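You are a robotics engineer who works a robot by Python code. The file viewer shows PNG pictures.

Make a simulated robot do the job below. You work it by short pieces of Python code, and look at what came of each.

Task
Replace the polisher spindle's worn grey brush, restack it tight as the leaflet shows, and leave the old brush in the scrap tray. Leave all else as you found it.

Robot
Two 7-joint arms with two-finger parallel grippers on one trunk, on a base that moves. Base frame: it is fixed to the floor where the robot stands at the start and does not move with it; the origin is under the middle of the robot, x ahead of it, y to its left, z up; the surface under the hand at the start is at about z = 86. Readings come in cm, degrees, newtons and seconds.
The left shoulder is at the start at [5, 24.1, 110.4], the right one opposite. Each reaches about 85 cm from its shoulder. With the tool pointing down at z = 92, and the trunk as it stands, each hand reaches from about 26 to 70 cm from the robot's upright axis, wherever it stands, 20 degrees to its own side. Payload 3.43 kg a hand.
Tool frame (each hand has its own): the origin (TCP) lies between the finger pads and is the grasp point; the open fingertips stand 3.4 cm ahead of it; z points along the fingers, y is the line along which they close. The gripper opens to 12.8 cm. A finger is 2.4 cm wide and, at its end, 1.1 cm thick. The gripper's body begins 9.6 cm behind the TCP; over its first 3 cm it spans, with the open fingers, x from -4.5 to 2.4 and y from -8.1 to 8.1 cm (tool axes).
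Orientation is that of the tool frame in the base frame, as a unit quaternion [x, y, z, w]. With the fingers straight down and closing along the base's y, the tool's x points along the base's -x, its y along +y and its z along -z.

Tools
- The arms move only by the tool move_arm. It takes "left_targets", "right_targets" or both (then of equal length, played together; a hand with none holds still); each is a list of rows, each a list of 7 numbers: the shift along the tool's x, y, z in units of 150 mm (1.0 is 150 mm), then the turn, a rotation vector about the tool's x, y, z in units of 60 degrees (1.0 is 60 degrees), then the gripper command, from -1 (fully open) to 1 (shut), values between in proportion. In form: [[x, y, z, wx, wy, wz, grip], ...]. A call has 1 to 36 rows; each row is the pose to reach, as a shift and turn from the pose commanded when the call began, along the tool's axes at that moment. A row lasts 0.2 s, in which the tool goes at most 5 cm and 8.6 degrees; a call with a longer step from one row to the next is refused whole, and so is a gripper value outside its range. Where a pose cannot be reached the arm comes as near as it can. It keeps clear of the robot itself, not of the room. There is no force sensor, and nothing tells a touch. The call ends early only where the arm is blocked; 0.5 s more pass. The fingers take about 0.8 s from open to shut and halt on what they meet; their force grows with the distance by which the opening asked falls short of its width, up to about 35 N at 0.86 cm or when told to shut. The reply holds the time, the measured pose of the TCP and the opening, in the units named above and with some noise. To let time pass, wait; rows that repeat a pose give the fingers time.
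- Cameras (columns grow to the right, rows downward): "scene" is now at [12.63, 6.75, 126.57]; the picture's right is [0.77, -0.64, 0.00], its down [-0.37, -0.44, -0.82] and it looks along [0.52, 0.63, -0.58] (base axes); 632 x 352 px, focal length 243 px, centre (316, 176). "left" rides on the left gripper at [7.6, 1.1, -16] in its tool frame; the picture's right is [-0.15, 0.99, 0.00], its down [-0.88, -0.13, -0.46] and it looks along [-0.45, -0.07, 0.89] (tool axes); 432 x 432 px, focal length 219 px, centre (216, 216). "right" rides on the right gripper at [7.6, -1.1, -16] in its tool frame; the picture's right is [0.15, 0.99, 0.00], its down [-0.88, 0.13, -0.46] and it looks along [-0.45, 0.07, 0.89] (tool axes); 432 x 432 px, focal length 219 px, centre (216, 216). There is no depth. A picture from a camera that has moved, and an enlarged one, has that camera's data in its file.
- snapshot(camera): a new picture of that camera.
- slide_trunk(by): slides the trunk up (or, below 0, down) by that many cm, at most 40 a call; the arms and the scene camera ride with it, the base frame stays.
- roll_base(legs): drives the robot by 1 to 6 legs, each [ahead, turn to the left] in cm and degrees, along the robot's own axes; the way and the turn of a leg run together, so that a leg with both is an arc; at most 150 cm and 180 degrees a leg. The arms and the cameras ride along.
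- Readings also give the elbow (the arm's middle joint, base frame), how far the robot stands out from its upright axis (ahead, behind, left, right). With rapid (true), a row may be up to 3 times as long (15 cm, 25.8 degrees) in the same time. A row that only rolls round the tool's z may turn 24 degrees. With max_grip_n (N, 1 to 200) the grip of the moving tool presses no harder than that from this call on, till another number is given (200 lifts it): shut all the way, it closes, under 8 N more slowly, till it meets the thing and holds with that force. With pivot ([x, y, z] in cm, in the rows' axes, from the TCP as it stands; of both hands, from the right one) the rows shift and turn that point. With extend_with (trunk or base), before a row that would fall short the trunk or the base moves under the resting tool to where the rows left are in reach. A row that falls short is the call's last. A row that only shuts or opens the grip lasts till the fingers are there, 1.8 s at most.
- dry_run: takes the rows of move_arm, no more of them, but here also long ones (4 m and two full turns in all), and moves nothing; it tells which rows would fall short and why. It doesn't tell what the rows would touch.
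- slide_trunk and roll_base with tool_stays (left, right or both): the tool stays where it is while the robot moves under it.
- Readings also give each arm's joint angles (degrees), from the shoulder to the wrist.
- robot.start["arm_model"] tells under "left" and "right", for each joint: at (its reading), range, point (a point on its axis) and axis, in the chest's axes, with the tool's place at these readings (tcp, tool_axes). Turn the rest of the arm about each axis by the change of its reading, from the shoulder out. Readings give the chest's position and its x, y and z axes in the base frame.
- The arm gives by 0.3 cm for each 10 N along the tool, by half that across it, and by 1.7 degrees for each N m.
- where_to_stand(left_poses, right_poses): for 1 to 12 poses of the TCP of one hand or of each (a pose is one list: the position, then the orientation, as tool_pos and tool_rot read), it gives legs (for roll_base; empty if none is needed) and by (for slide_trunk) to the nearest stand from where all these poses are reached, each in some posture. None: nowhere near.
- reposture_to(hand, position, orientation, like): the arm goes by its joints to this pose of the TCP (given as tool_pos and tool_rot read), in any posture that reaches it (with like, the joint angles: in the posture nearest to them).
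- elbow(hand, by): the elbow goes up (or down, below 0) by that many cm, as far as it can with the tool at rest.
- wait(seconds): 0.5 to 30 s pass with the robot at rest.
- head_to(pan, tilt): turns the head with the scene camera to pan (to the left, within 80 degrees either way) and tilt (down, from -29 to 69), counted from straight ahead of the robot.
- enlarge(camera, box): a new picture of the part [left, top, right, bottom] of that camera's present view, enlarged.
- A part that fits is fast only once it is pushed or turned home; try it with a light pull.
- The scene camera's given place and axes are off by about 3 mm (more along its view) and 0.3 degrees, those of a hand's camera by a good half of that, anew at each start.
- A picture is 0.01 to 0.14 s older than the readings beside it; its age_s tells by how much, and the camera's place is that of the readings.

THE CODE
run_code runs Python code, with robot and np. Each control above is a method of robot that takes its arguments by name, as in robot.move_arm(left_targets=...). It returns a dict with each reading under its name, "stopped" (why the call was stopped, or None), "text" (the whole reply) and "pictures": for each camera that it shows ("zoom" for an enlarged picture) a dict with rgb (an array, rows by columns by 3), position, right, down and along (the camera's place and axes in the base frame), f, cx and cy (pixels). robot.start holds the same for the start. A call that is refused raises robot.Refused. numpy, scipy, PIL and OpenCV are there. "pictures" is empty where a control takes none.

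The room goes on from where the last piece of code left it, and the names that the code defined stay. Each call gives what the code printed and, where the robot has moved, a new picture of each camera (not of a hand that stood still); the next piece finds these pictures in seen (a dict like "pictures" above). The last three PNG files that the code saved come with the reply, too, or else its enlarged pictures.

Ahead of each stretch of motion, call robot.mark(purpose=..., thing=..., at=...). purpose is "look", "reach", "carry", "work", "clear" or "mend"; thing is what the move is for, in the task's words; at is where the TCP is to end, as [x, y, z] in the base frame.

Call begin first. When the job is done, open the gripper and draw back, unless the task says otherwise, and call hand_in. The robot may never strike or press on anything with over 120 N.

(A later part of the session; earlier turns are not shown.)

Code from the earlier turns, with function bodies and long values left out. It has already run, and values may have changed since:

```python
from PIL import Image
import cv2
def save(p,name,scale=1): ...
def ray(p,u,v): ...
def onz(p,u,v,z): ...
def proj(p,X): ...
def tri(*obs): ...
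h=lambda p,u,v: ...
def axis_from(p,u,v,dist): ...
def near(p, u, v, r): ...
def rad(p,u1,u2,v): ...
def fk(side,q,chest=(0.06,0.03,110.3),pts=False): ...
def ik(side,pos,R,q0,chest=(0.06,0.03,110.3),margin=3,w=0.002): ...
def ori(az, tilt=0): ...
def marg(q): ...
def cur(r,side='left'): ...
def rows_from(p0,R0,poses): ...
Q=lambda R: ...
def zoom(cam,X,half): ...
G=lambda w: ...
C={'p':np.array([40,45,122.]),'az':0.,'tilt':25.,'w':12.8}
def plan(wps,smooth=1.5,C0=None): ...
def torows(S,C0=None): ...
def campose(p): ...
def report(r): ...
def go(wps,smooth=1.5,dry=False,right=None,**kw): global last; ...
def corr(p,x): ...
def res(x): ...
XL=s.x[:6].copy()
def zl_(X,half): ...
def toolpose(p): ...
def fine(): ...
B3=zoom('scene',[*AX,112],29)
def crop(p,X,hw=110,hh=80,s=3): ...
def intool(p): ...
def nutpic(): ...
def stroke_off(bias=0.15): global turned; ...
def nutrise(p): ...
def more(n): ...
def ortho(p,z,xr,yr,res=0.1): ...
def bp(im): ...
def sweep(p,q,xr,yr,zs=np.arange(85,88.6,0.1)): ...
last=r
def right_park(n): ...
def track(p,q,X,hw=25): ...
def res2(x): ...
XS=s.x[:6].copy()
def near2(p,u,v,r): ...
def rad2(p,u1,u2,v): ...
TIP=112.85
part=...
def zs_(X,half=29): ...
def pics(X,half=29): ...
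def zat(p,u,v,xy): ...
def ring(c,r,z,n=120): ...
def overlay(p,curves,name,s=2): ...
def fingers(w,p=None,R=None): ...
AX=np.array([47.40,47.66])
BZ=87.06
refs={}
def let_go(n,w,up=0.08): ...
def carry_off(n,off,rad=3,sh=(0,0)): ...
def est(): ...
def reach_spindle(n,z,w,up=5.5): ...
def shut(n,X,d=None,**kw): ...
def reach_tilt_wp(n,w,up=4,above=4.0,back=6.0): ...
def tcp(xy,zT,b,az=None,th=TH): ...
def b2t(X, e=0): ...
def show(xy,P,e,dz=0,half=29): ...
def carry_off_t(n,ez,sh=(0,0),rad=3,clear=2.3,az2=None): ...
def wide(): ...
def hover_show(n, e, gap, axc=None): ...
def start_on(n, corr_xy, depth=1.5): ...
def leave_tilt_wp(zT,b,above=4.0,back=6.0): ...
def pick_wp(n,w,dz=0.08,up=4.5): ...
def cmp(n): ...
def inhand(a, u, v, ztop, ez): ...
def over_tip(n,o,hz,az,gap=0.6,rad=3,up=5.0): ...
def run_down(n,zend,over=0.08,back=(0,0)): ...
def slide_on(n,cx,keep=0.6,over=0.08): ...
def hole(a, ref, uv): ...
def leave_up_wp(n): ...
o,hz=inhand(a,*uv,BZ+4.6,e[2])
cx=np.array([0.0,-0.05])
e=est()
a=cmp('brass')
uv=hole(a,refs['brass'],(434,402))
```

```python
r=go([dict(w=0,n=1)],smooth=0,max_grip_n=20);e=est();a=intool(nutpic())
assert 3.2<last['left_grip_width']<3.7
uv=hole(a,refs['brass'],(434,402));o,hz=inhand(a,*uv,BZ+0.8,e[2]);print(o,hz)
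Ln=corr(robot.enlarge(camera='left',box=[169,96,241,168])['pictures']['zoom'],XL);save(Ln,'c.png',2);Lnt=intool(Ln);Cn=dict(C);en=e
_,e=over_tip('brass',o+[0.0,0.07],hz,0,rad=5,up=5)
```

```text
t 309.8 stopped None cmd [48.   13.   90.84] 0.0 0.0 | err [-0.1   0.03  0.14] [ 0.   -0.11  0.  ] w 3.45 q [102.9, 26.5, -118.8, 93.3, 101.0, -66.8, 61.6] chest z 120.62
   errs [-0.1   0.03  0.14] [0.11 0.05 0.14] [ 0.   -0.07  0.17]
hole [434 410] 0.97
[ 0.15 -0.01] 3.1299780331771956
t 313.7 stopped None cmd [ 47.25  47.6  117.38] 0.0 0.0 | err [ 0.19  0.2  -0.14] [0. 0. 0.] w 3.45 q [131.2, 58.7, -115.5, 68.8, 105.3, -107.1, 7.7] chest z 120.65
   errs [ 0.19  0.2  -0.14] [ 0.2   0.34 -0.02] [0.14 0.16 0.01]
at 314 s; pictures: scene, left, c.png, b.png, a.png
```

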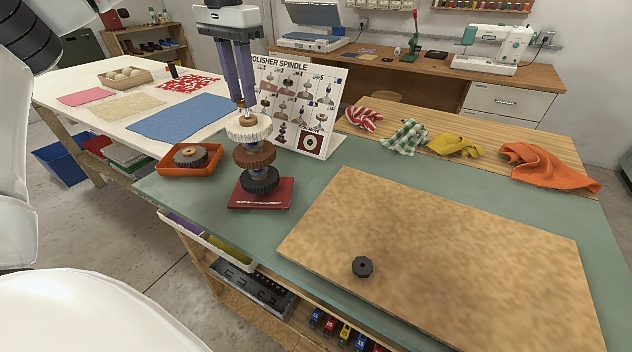

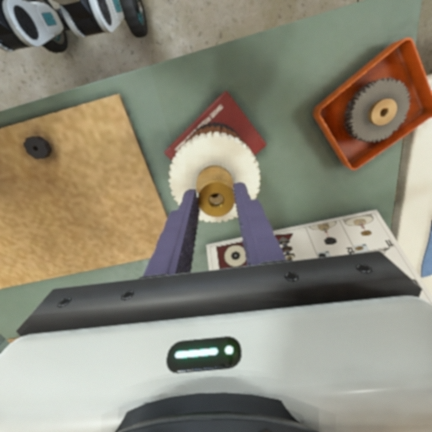

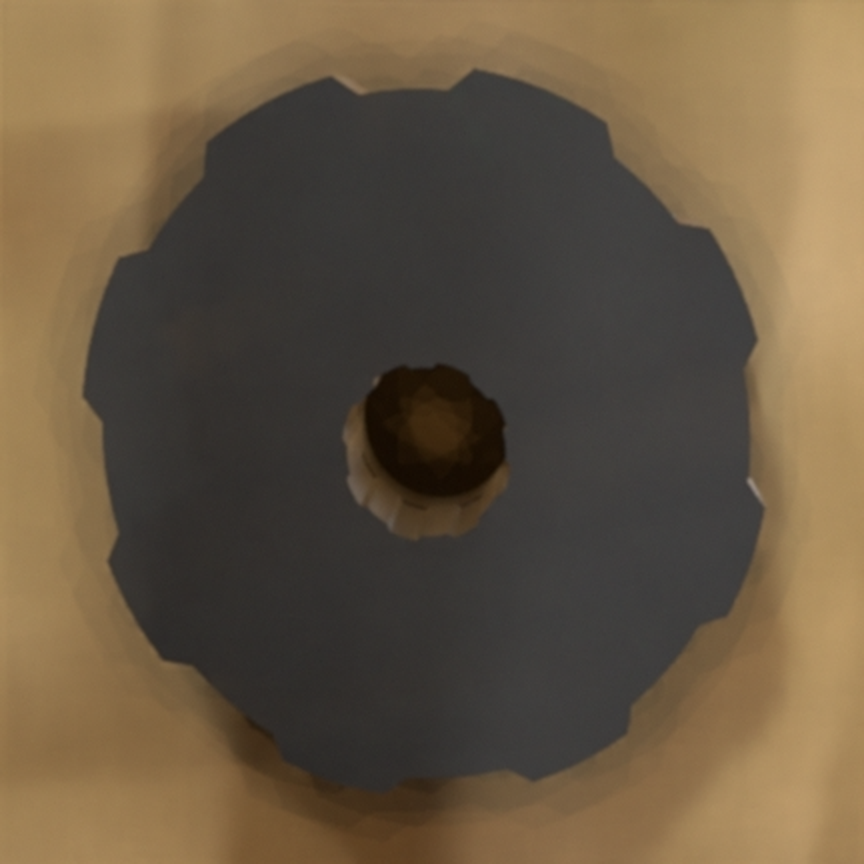

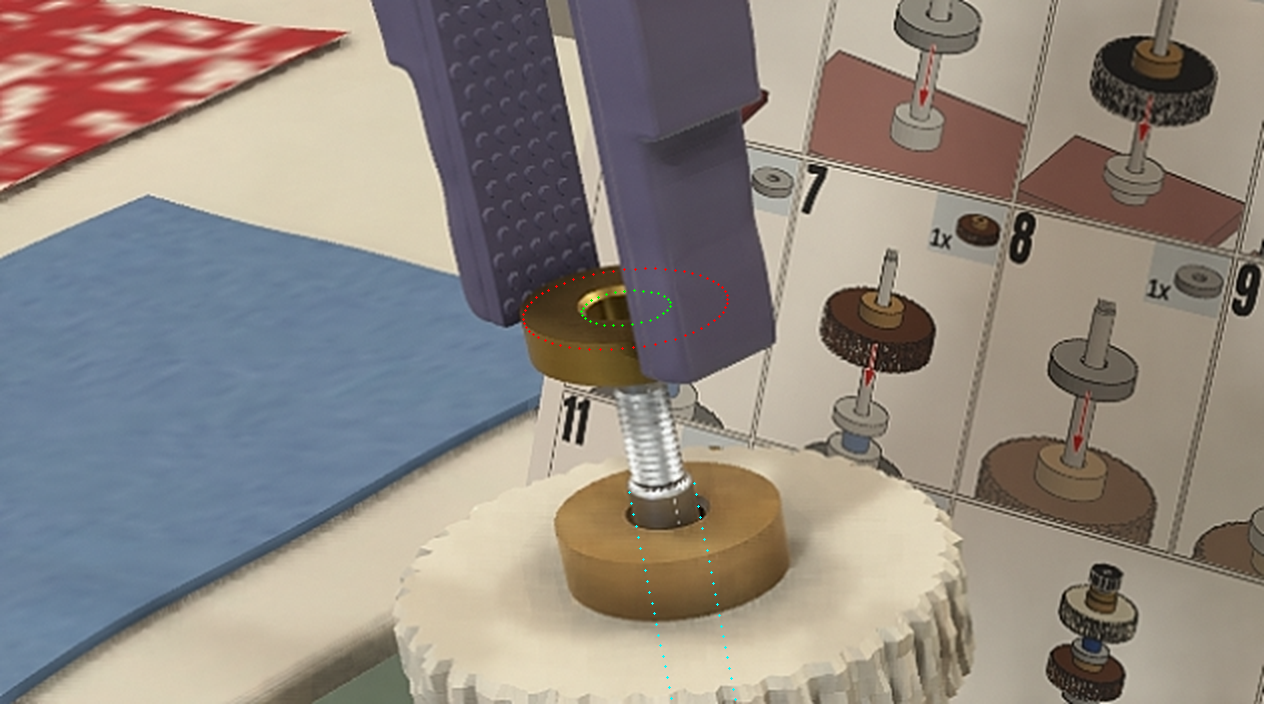

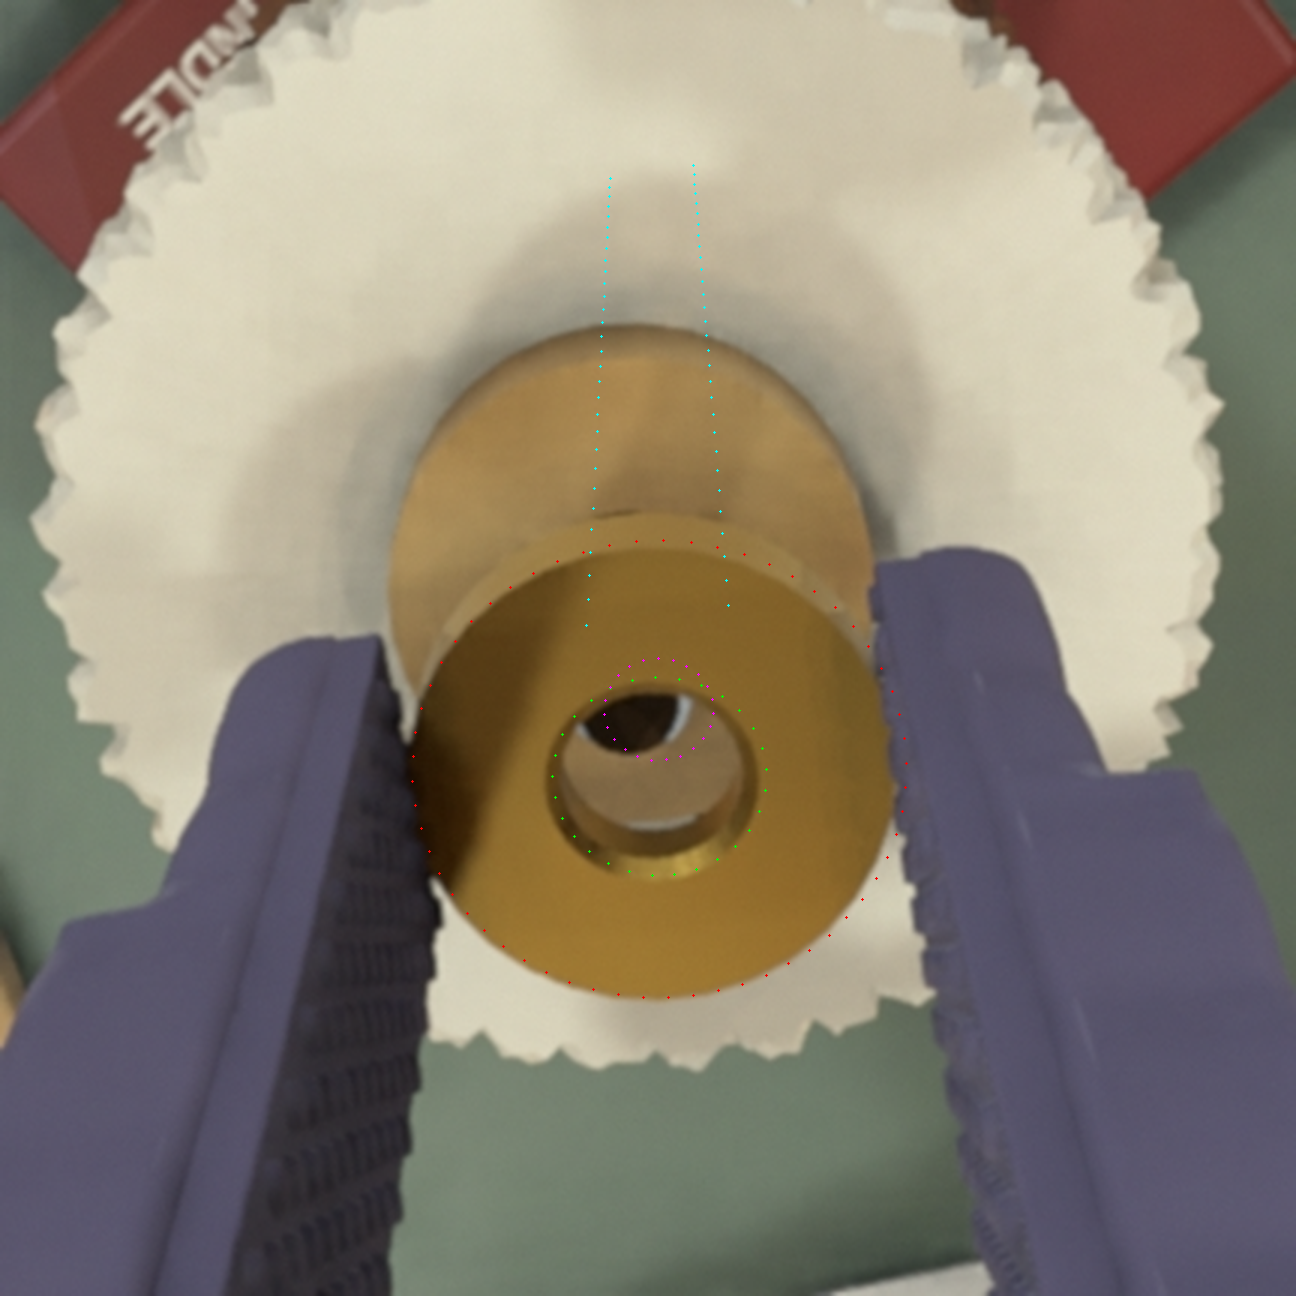

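```python
e=slide_on('brass',np.array([-0.08,-0.18]),keep=0.8,over=0.08)
a,b=show(AX,part['brass'],e)
assert abs(e[2])<0.3
o_,d_=ray(Lnt,426/2,451/2);R_=ori(0);o_=Cn['p']+en+R_@o_;d_=R_@d_;NP=(o_+d_*(89.28-o_[2])/d_[2])[:2];print('nut at',NP)
let_go('brass',5.6,0.08)
part['nut']=dict(bot=111.05,top=113.27,d=4.35,name='spindle nut',set=dict(p=np.array([*NP,90.95]),az=45.,tilt=0.))
go(leave_up_wp('nut')+pick_wp('nut',6.4,dz=0.0,up=6));e=est();a=intool(nutpic())
overlay(a,[b2t(x,e) for x in (ring(NP,2.17,89.28,60),ring(NP,0.52,89.28,30))],'a.png')
```

```text
t 315.7 stopped None cmd [ 47.19  47.46 114.1 ] 0.0 0.0 | err [-0.08  0.14  0.08] [ 0.   -0.11  0.11] w 3.41 q [128.9, 61.9, -115.4, 74.1, 104.1, -103.8, 10.0] chest z 120.66
   errs [-0.08  0.14  0.08] [-0.06  0.26 -0.  ] [-0.07  0.11  0.17]
nut at [42.   12.99]
t 316.9 stopped None cmd [ 47.19  47.46 114.18] 0.0 0.0 | err [-0.08  0.14 -0.03] [-0.11  0.    0.11] w 5.6 q [128.7, 61.8, -115.3, 73.8, 104.2, -103.9, 9.9] chest z 120.65
t 321.0 stopped None cmd [42.   12.99 90.95] 45.0 0.0 | err [-0.04  0.15  0.09] [ 0.06  0.15 -0.33] w 6.3 q [109.2, 28.6, -125.0, 108.1, 99.6, -61.2, 116.5] chest z 120.59
   errs [-0.04  0.15  0.09] [ 0.02  0.25 -0.05] [-0.05  0.03 -0.  ]
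at 321 s; pictures: scene, left, b.png, a.png
```

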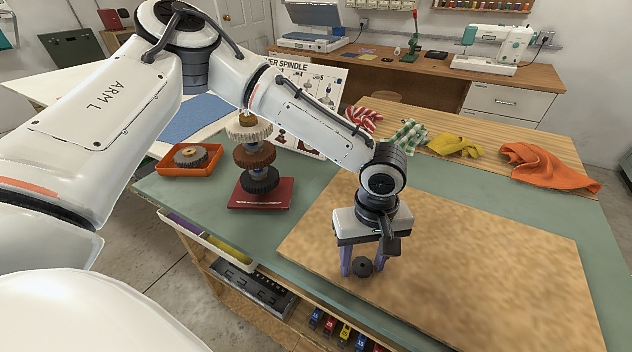

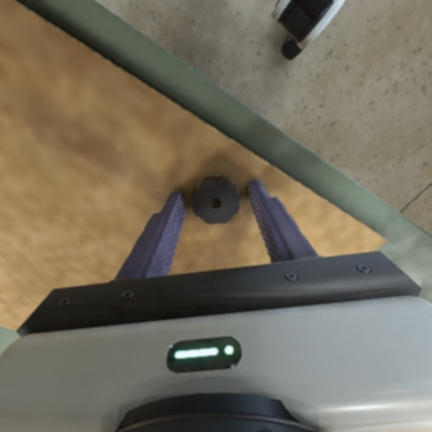

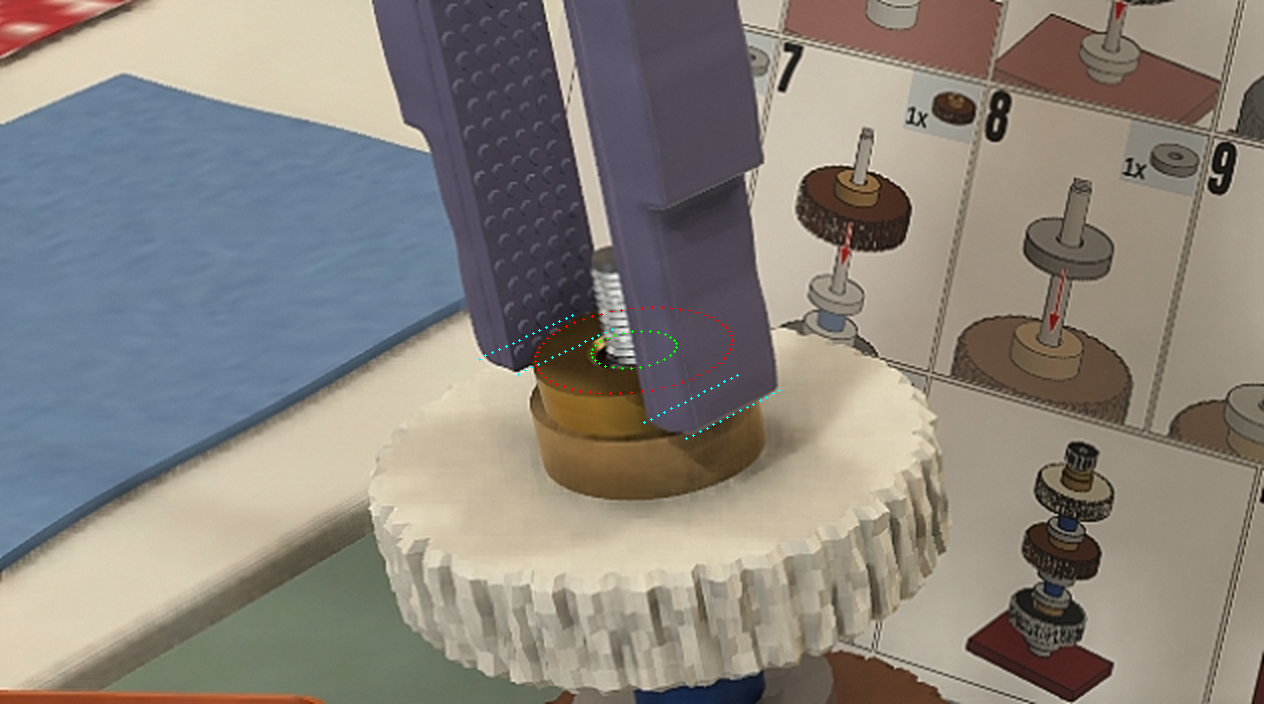

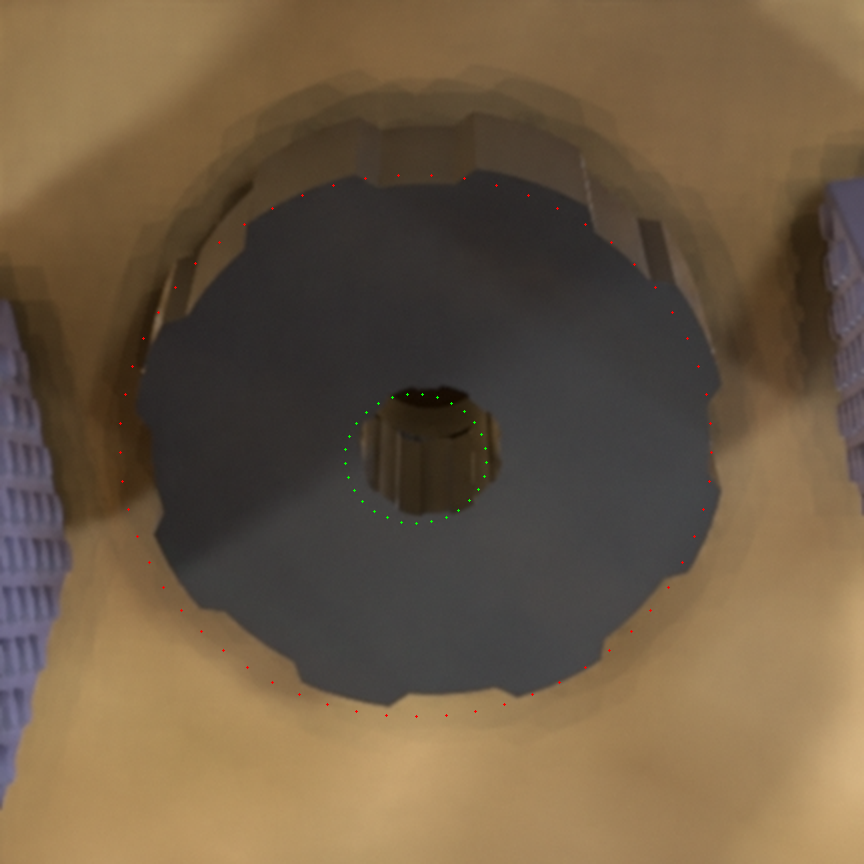

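```python
r=go([dict(d=[-0.09,-0.09,0],n=1),dict(w=0,n=1)],smooth=0,max_grip_n=200);e=est();a=intool(nutpic());save(a,'c.png',2)
assert 4.0<last['left_grip_width']<4.4
def nutc(a):
    # centre of the knob's top face from its far outline and width
    g=a['rgb'].astype(int);m=(g.max(2)<95)&(abs(g[...,0]-g[...,2])<14);ys=np.where(m[:,200:235].all(1))[0];return ys.min(),ys.max()
print(2*np.array(nutc(a)))
```

```text
t 322.3 stopped None cmd [41.91 12.9  90.95] 45.0 0.0 | err [-0.    0.2   0.09] [-0.11 -0.04  0.18] w 4.29 q [109.2, 28.6, -125.0, 108.2, 99.5, -61.2, 117.0] chest z 120.59
   errs [-0.    0.2   0.09] [-0.02  0.19 -0.08] [ 0.01  0.12 -0.01]
[198 698]
at 322 s; pictures: scene, left, c.png
```

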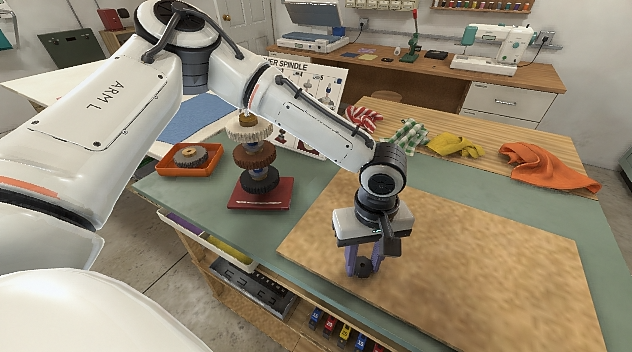

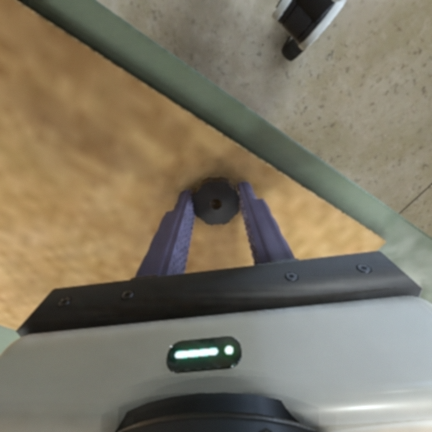

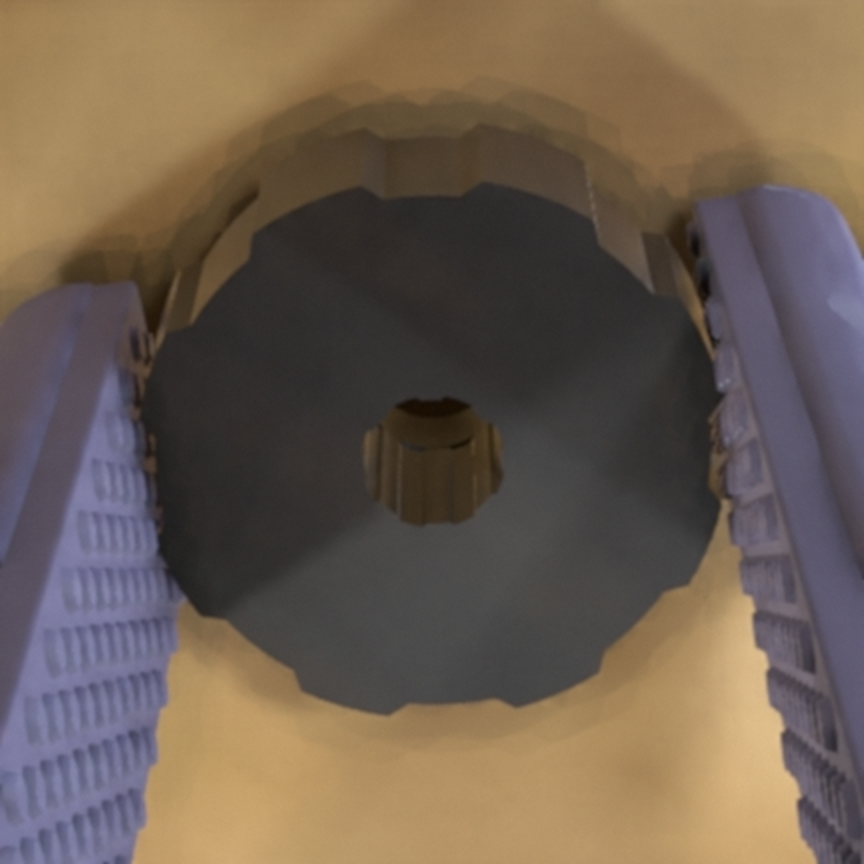

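```python
o,hz=inhand(a,433,462,89.28,e[2]);print(o,hz)
AXc=np.array([47.39,47.60])
az1=155.;hh=np.array([np.cos(np.radians(az1)),np.sin(np.radians(az1))]);xy=AXc-o[0]*hh
off=hz+2.22;zh=TIP+0.6+off;part['nut']['zend']=111.05+off;print(off,zh)
robot.mark(purpose='carry',thing='spindle nut',at=[*xy,111.65+off])
d=C['p'][:2]-xy;d/=np.linalg.norm(d)
wp=[dict(d=[0,0,1.2],v=1.2),dict(d=[0,0,4],v=3,az=55),dict(p=[*(xy+d*12.5),zh+1.6],az=118),dict(p=[*xy,zh+1.6],v=3,az=az1),dict(p=[*xy,zh],v=0.7)]
go(wp,dry=True)
go(wp);e=est();a,b=hover_show('nut',e,0.6)
```

```text
[-0.05  0.01] 1.6692589372830184
3.8892589372830186 117.339258937283
19 rows; every row is in reach
t 326.5 stopped None cmd [ 47.34  47.62 117.34] 155.0 0.0 | err [0.06 0.01 0.13] [-0.14 -0.09 -0.18] w 4.29 q [140.9, 54.9, -132.9, 68.6, 114.3, -101.2, 160.3] chest z 120.52
   errs [0.06 0.01 0.13] [0.11 0.08 0.12] [0.05 0.   0.17]
at 327 s; pictures: scene, left, b.png, a.png
```

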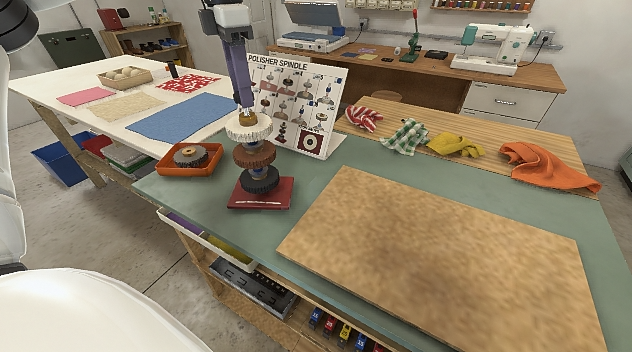

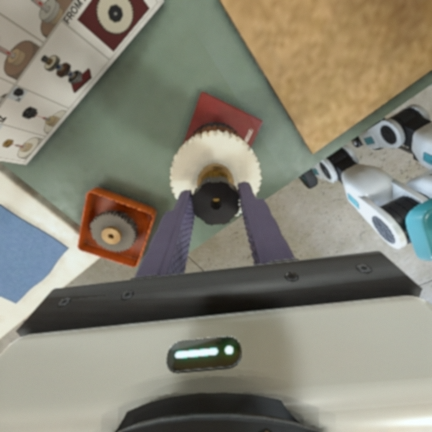

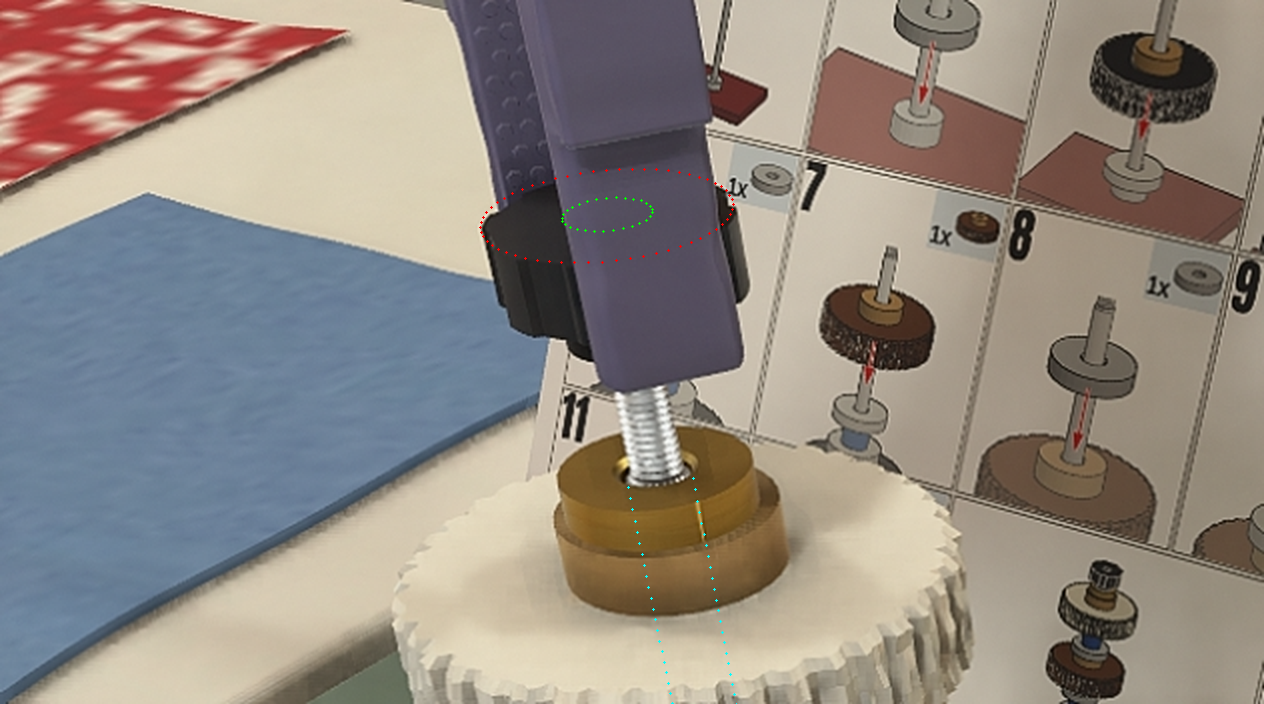

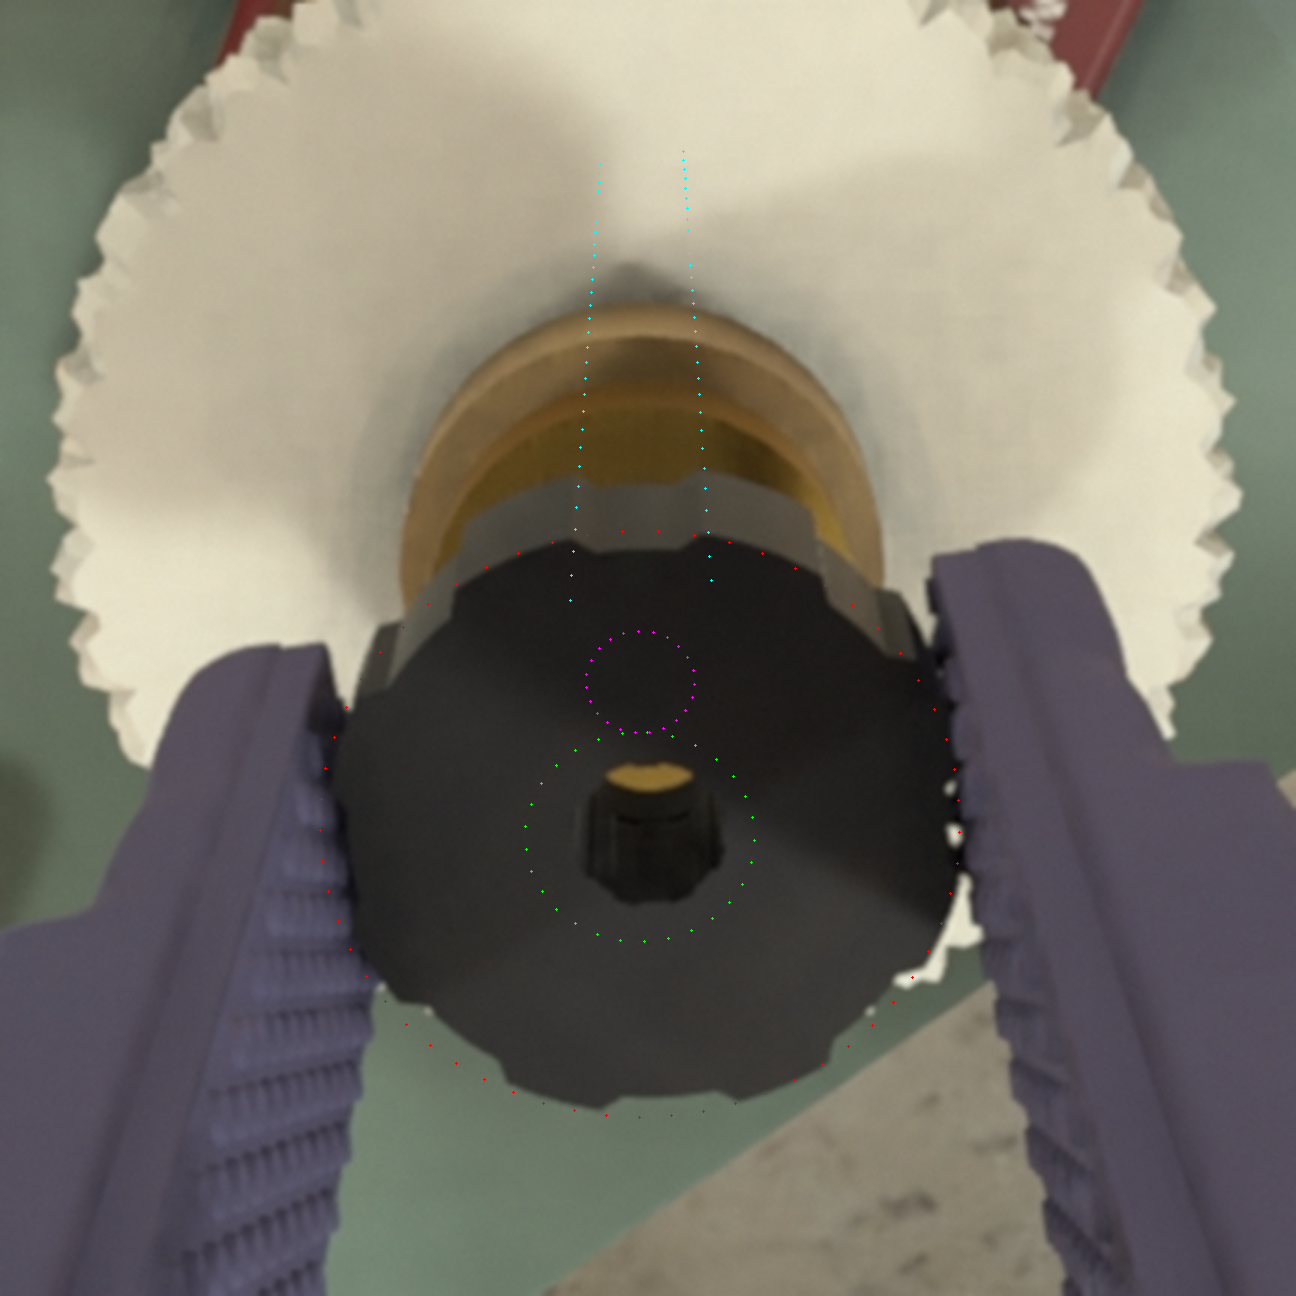

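```python
go([dict(d=[0,0.05,-0.3],n=1),dict(d=[0,0,-0.9],v=0.3)],smooth=1);e=est()
if e[2]<0.3:
    go([dict(p=[*C['p'][:2],111.65+off-0.15],v=0.3)],smooth=1);e=est()
def nutview(extra=[]):
    b=zs_([*AX,112],29);a=intool(nutpic());save(a,'a.png',2)
    overlay(b,[ring(AX,2.17,113.27,40),ring(AX,2.17,111.85,40)]+extra,'b.png');return a,b
a,b=nutview([ring(AX,2.17,113.87,40)])
```

```text
t 327.7 stopped None cmd [ 47.34  47.67 116.14] 155.0 0.0 | err [ 0.03 -0.03  0.03] [-0.2   0.16 -0.18] w 4.29 q [140.2, 56.1, -132.9, 70.2, 113.6, -99.9, 160.8] chest z 120.52
   errs [ 0.03 -0.03  0.03] [0.08 0.14 0.1 ] [0.04 0.05 0.15]
t 328.8 stopped None cmd [ 47.34  47.67 115.39] 155.0 0.0 | err [0.07 0.06 0.12] [-0.17  0.27 -0.18] w 4.29 q [139.6, 56.5, -133.0, 71.0, 113.3, -99.2, 161.1] chest z 120.52
   errs [0.07 0.06 0.12] [-0.04  0.04  0.16] [0.05 0.02 0.12]
at 329 s; pictures: scene, left, a.png, b.png
```

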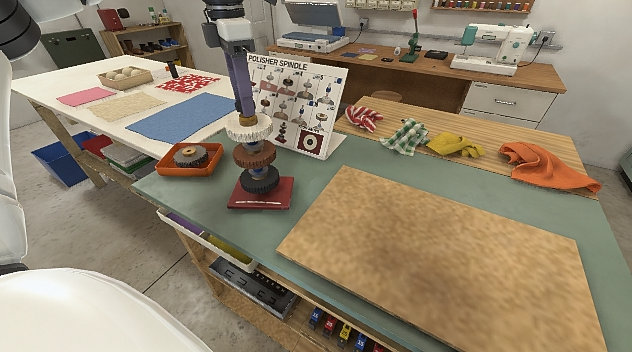

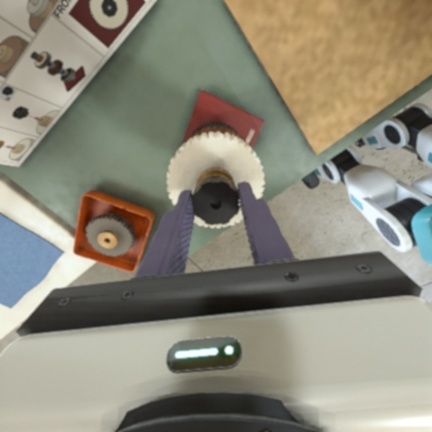

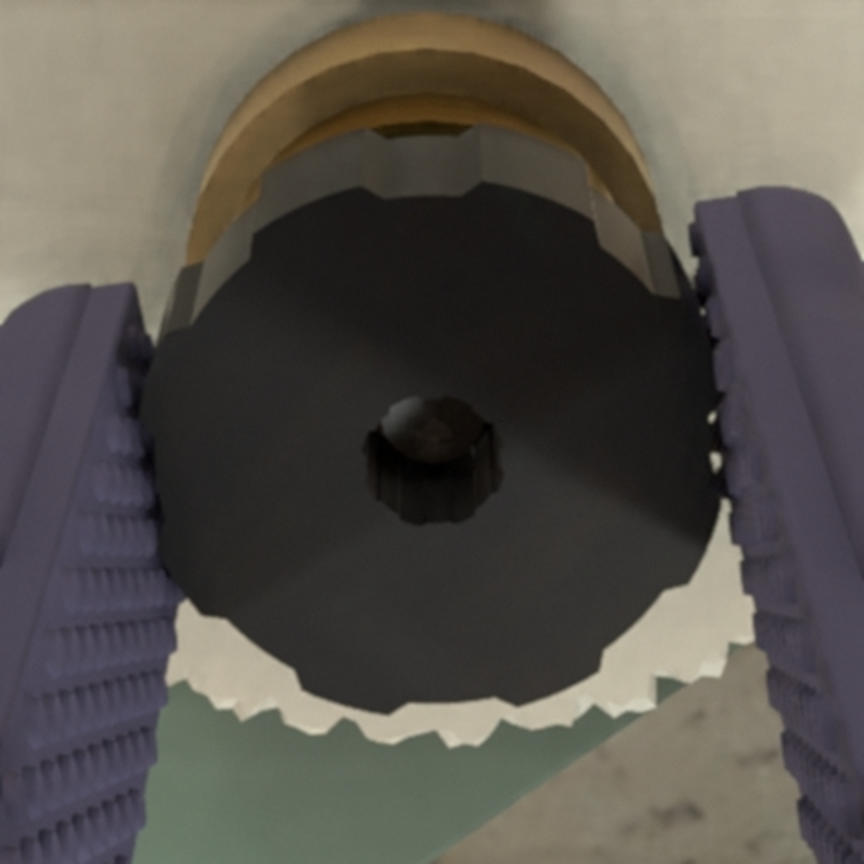

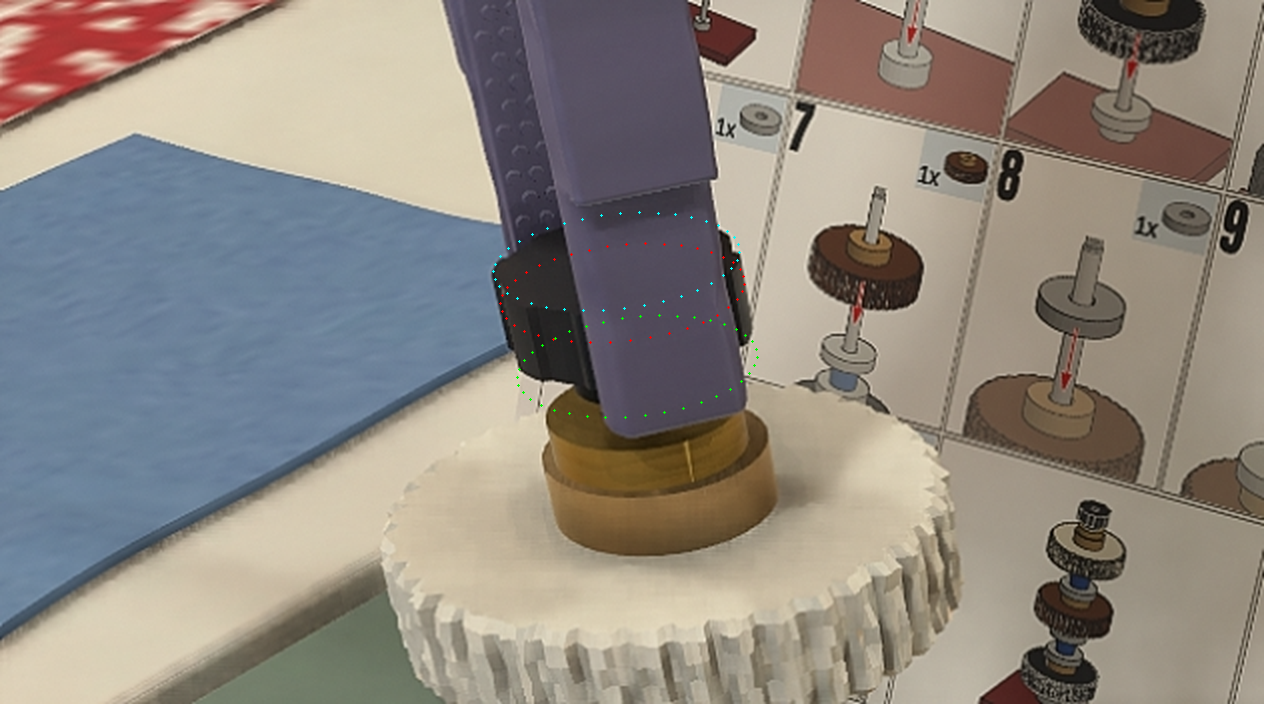

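```python
robot.mark(purpose='work',thing='spindle nut (screw on)',at=[*AX,114.9])
AXn=np.array([47.39,47.65])
Bon=[b];Aon=[a]
go([dict(d=[0,0,-0.08],az=140,om=10),dict(az=-172,p=[AXn[0]-0.04,AXn[1],111.65+off-0.136-0.2],om=20)],smooth=1);e=est()
a,b=nutview([ring(AX,2.17,113.87,40)]);Bon.append(b);Aon.append(a)
Image.fromarray(np.hstack([p['rgb'] for p in Aon[-2:]])).resize((1728,864),Image.LANCZOS).save('a.png')
```

```text
t 332.9 stopped None cmd [ 47.35  47.65 115.2 ] -172.0 0.0 | err [ 0.07 -0.03  0.13] [-0.12  0.11 -0.2 ] w 4.29 q [126.6, 60.9, -110.8, 71.3, 102.8, -106.6, -163.1] chest z 120.57
   errs [ 0.07 -0.03  0.13] [-0.01  0.07  0.26] [0.03 0.02 0.1 ]
at 333 s; pictures: scene, left, b.png, a.png
```

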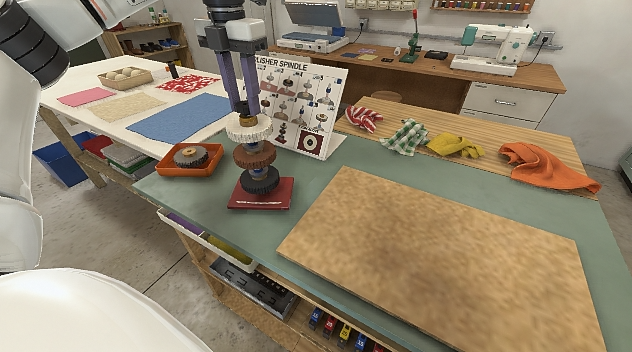

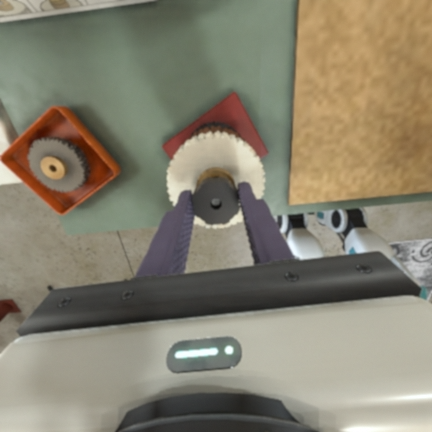

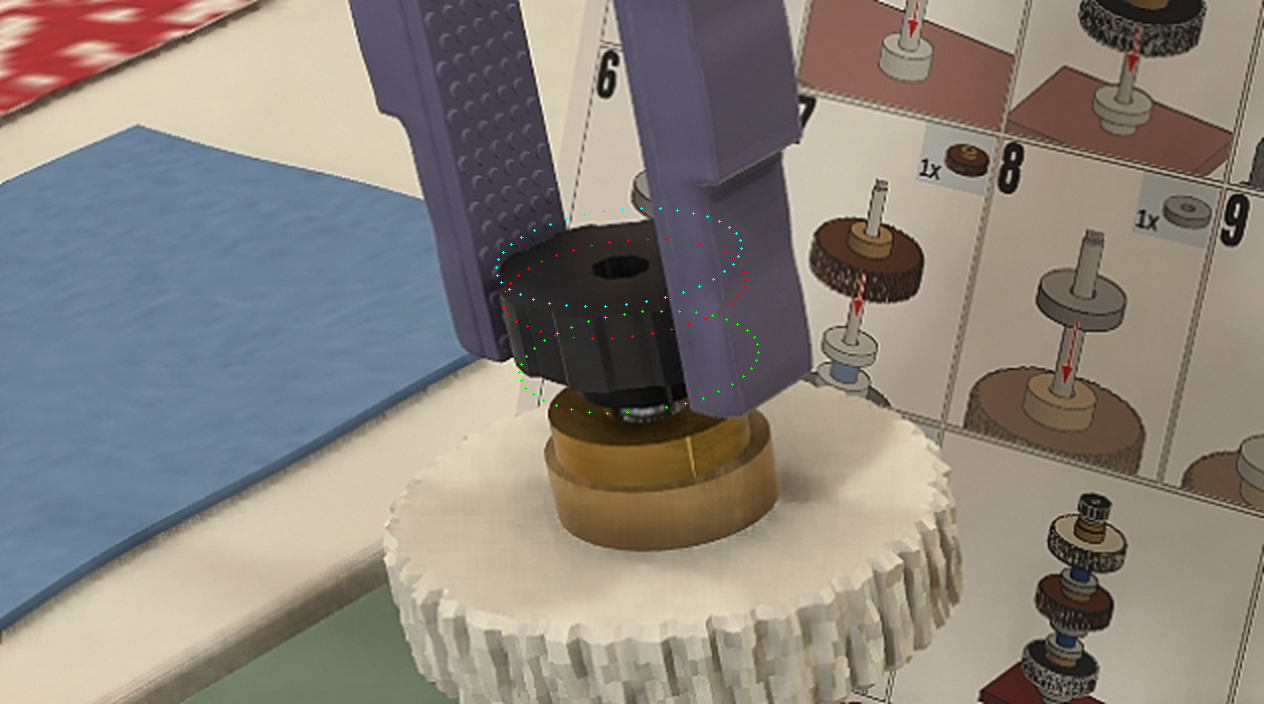

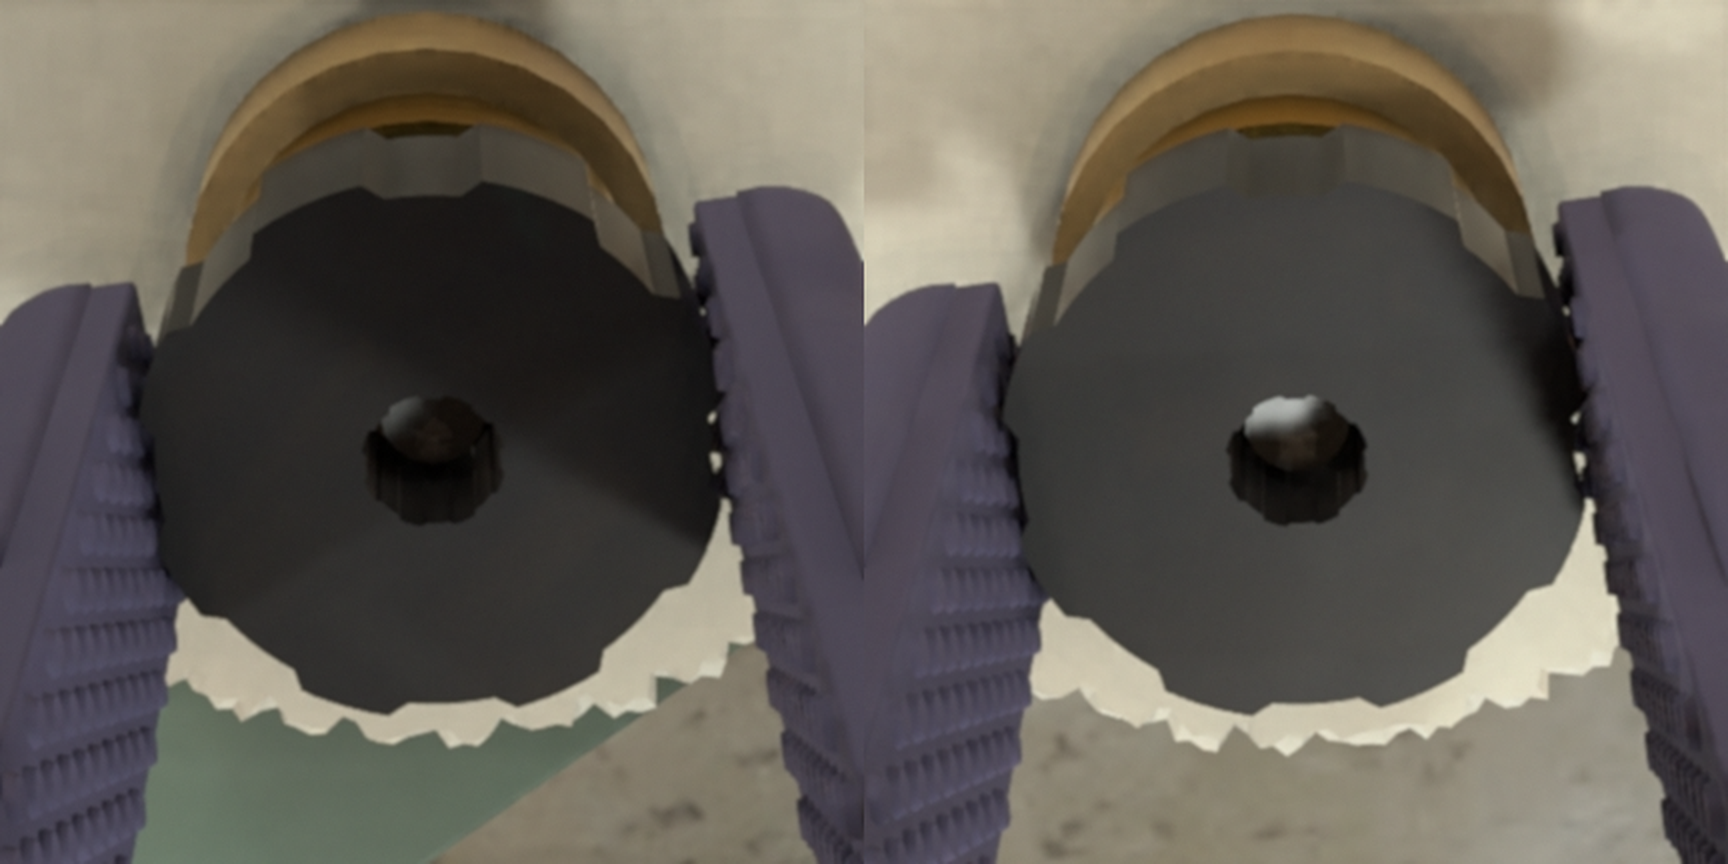

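```python
def nutz(b):
    # centre of the dark hole in the knob's top
    g=b['rgb'].astype(float).mean(2);u,v=proj(b,[*AX,113.5]);u=int(u);v=int(v)
    w=g[v-16:v+16,u-20:u+20];th=(np.percentile(w,3)+np.median(w))/2
    m=(w<th).astype(np.uint8);n,lab,st,cen=cv2.connectedComponentsWithStats(m);i=1+np.argmax(st[1:,4])
    uu,vv=cen[i]+[u-20+0.5,v-16+0.5];return zat(b,2*uu,2*vv,AX)[2],st[i]
print(nutz(b),zat(b,620.5,267,AX),nutz(corr(B3,XS)),zat(corr(B3,XS),649,298,AX))
rise=0.46
def regrip(az=157):
    go([dict(w=6.0,n=2,d=[0,0,0.08]),dict(az=az,p=[*AXn,114.92+rise],om=23)],smooth=1)
    go([dict(w=0,n=1)],smooth=0)
def stroke_on(to=-172,om=22):
    global rise
    rise-=(C['az']-to)/360*0.15
    go([dict(az=to,p=[*AXn,114.92+rise-0.06],om=om)],smooth=1);est()
    a,b=nutview();Bon.append(b);Aon.append(a);print('nut top',nutz(b),'expected',113.27+rise)
    Image.fromarray(np.hstack([p['rgb'] for p in Aon[-2:]])).resize((1728,864),Image.LANCZOS).save('a.png')
regrip();stroke_on()
regrip();stroke_on()
```

```text
(np.float64(113.66345726515846), array([  5,   7,  28,  12, 249], dtype=int32)) [ 47.39  47.67 113.67] (np.float64(113.25330858893257), array([  7,  18,  27,   9, 188], dtype=int32)) [ 47.39  47.67 113.24]
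t 336.9 stopped None cmd [ 47.39  47.65 115.38] 157.0 0.0 | err [0.05 0.04 0.04] [-0.09  0.14  0.16] w 6.0 q [138.6, 57.0, -131.4, 71.1, 112.4, -99.7, 163.9] chest z 120.54
t 338.1 stopped None cmd [ 47.39  47.65 115.38] 157.0 0.0 | err [ 0.02 -0.01  0.04] [-0.07  0.25  0.16] w 4.26 q [138.5, 57.0, -131.3, 71.0, 112.5, -99.8, 163.8] chest z 120.54
t 341.8 stopped None cmd [ 47.39  47.65 115.18] -172.0 0.0 | err [-0.06 -0.13  0.17] [-0.12  0.11  0.15] w 4.26 q [126.4, 61.0, -110.8, 71.6, 102.7, -106.4, -162.7] chest z 120.86
   errs [-0.06 -0.13  0.17] [-0.08  0.18  0.13] [-0.   -0.01  0.21]
nut top (np.float64(113.51763852715919), array([  5,  10,  30,  12, 250], dtype=int32)) expected 113.59291666666667
t 345.8 stopped None cmd [ 47.39  47.65 115.24] 157.0 0.0 | err [-0.05 -0.08  0.05] [0.14 0.09 0.16] w 5.97 q [138.6, 57.3, -131.3, 71.6, 112.3, -99.6, 164.0] chest z 120.6
t 346.9 stopped None cmd [ 47.39  47.65 115.24] 157.0 0.0 | err [-0.05 -0.1   0.07] [ 0.11 -0.02  0.27] w 4.28 q [138.6, 57.3, -131.2, 71.6, 112.2, -99.6, 164.2] chest z 120.6
t 350.5 stopped None cmd [ 47.39  47.65 115.05] -172.0 0.0 | err [ 0.02 -0.03  0.17] [-0.24  0.1  -0.09] w 4.28 q [126.2, 61.1, -110.2, 71.7, 102.5, -106.7, -162.7] chest z 120.55
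   errs [ 0.02 -0.03  0.17] [-0.1   0.18  0.22] [-0.05 -0.05  0.15]
nut top (np.float64(113.3894361847149), array([  6,  14,  30,  12, 255], dtype=int32)) expected 113.45583333333333
at 351 s; pictures: scene, b.png, a.png
```

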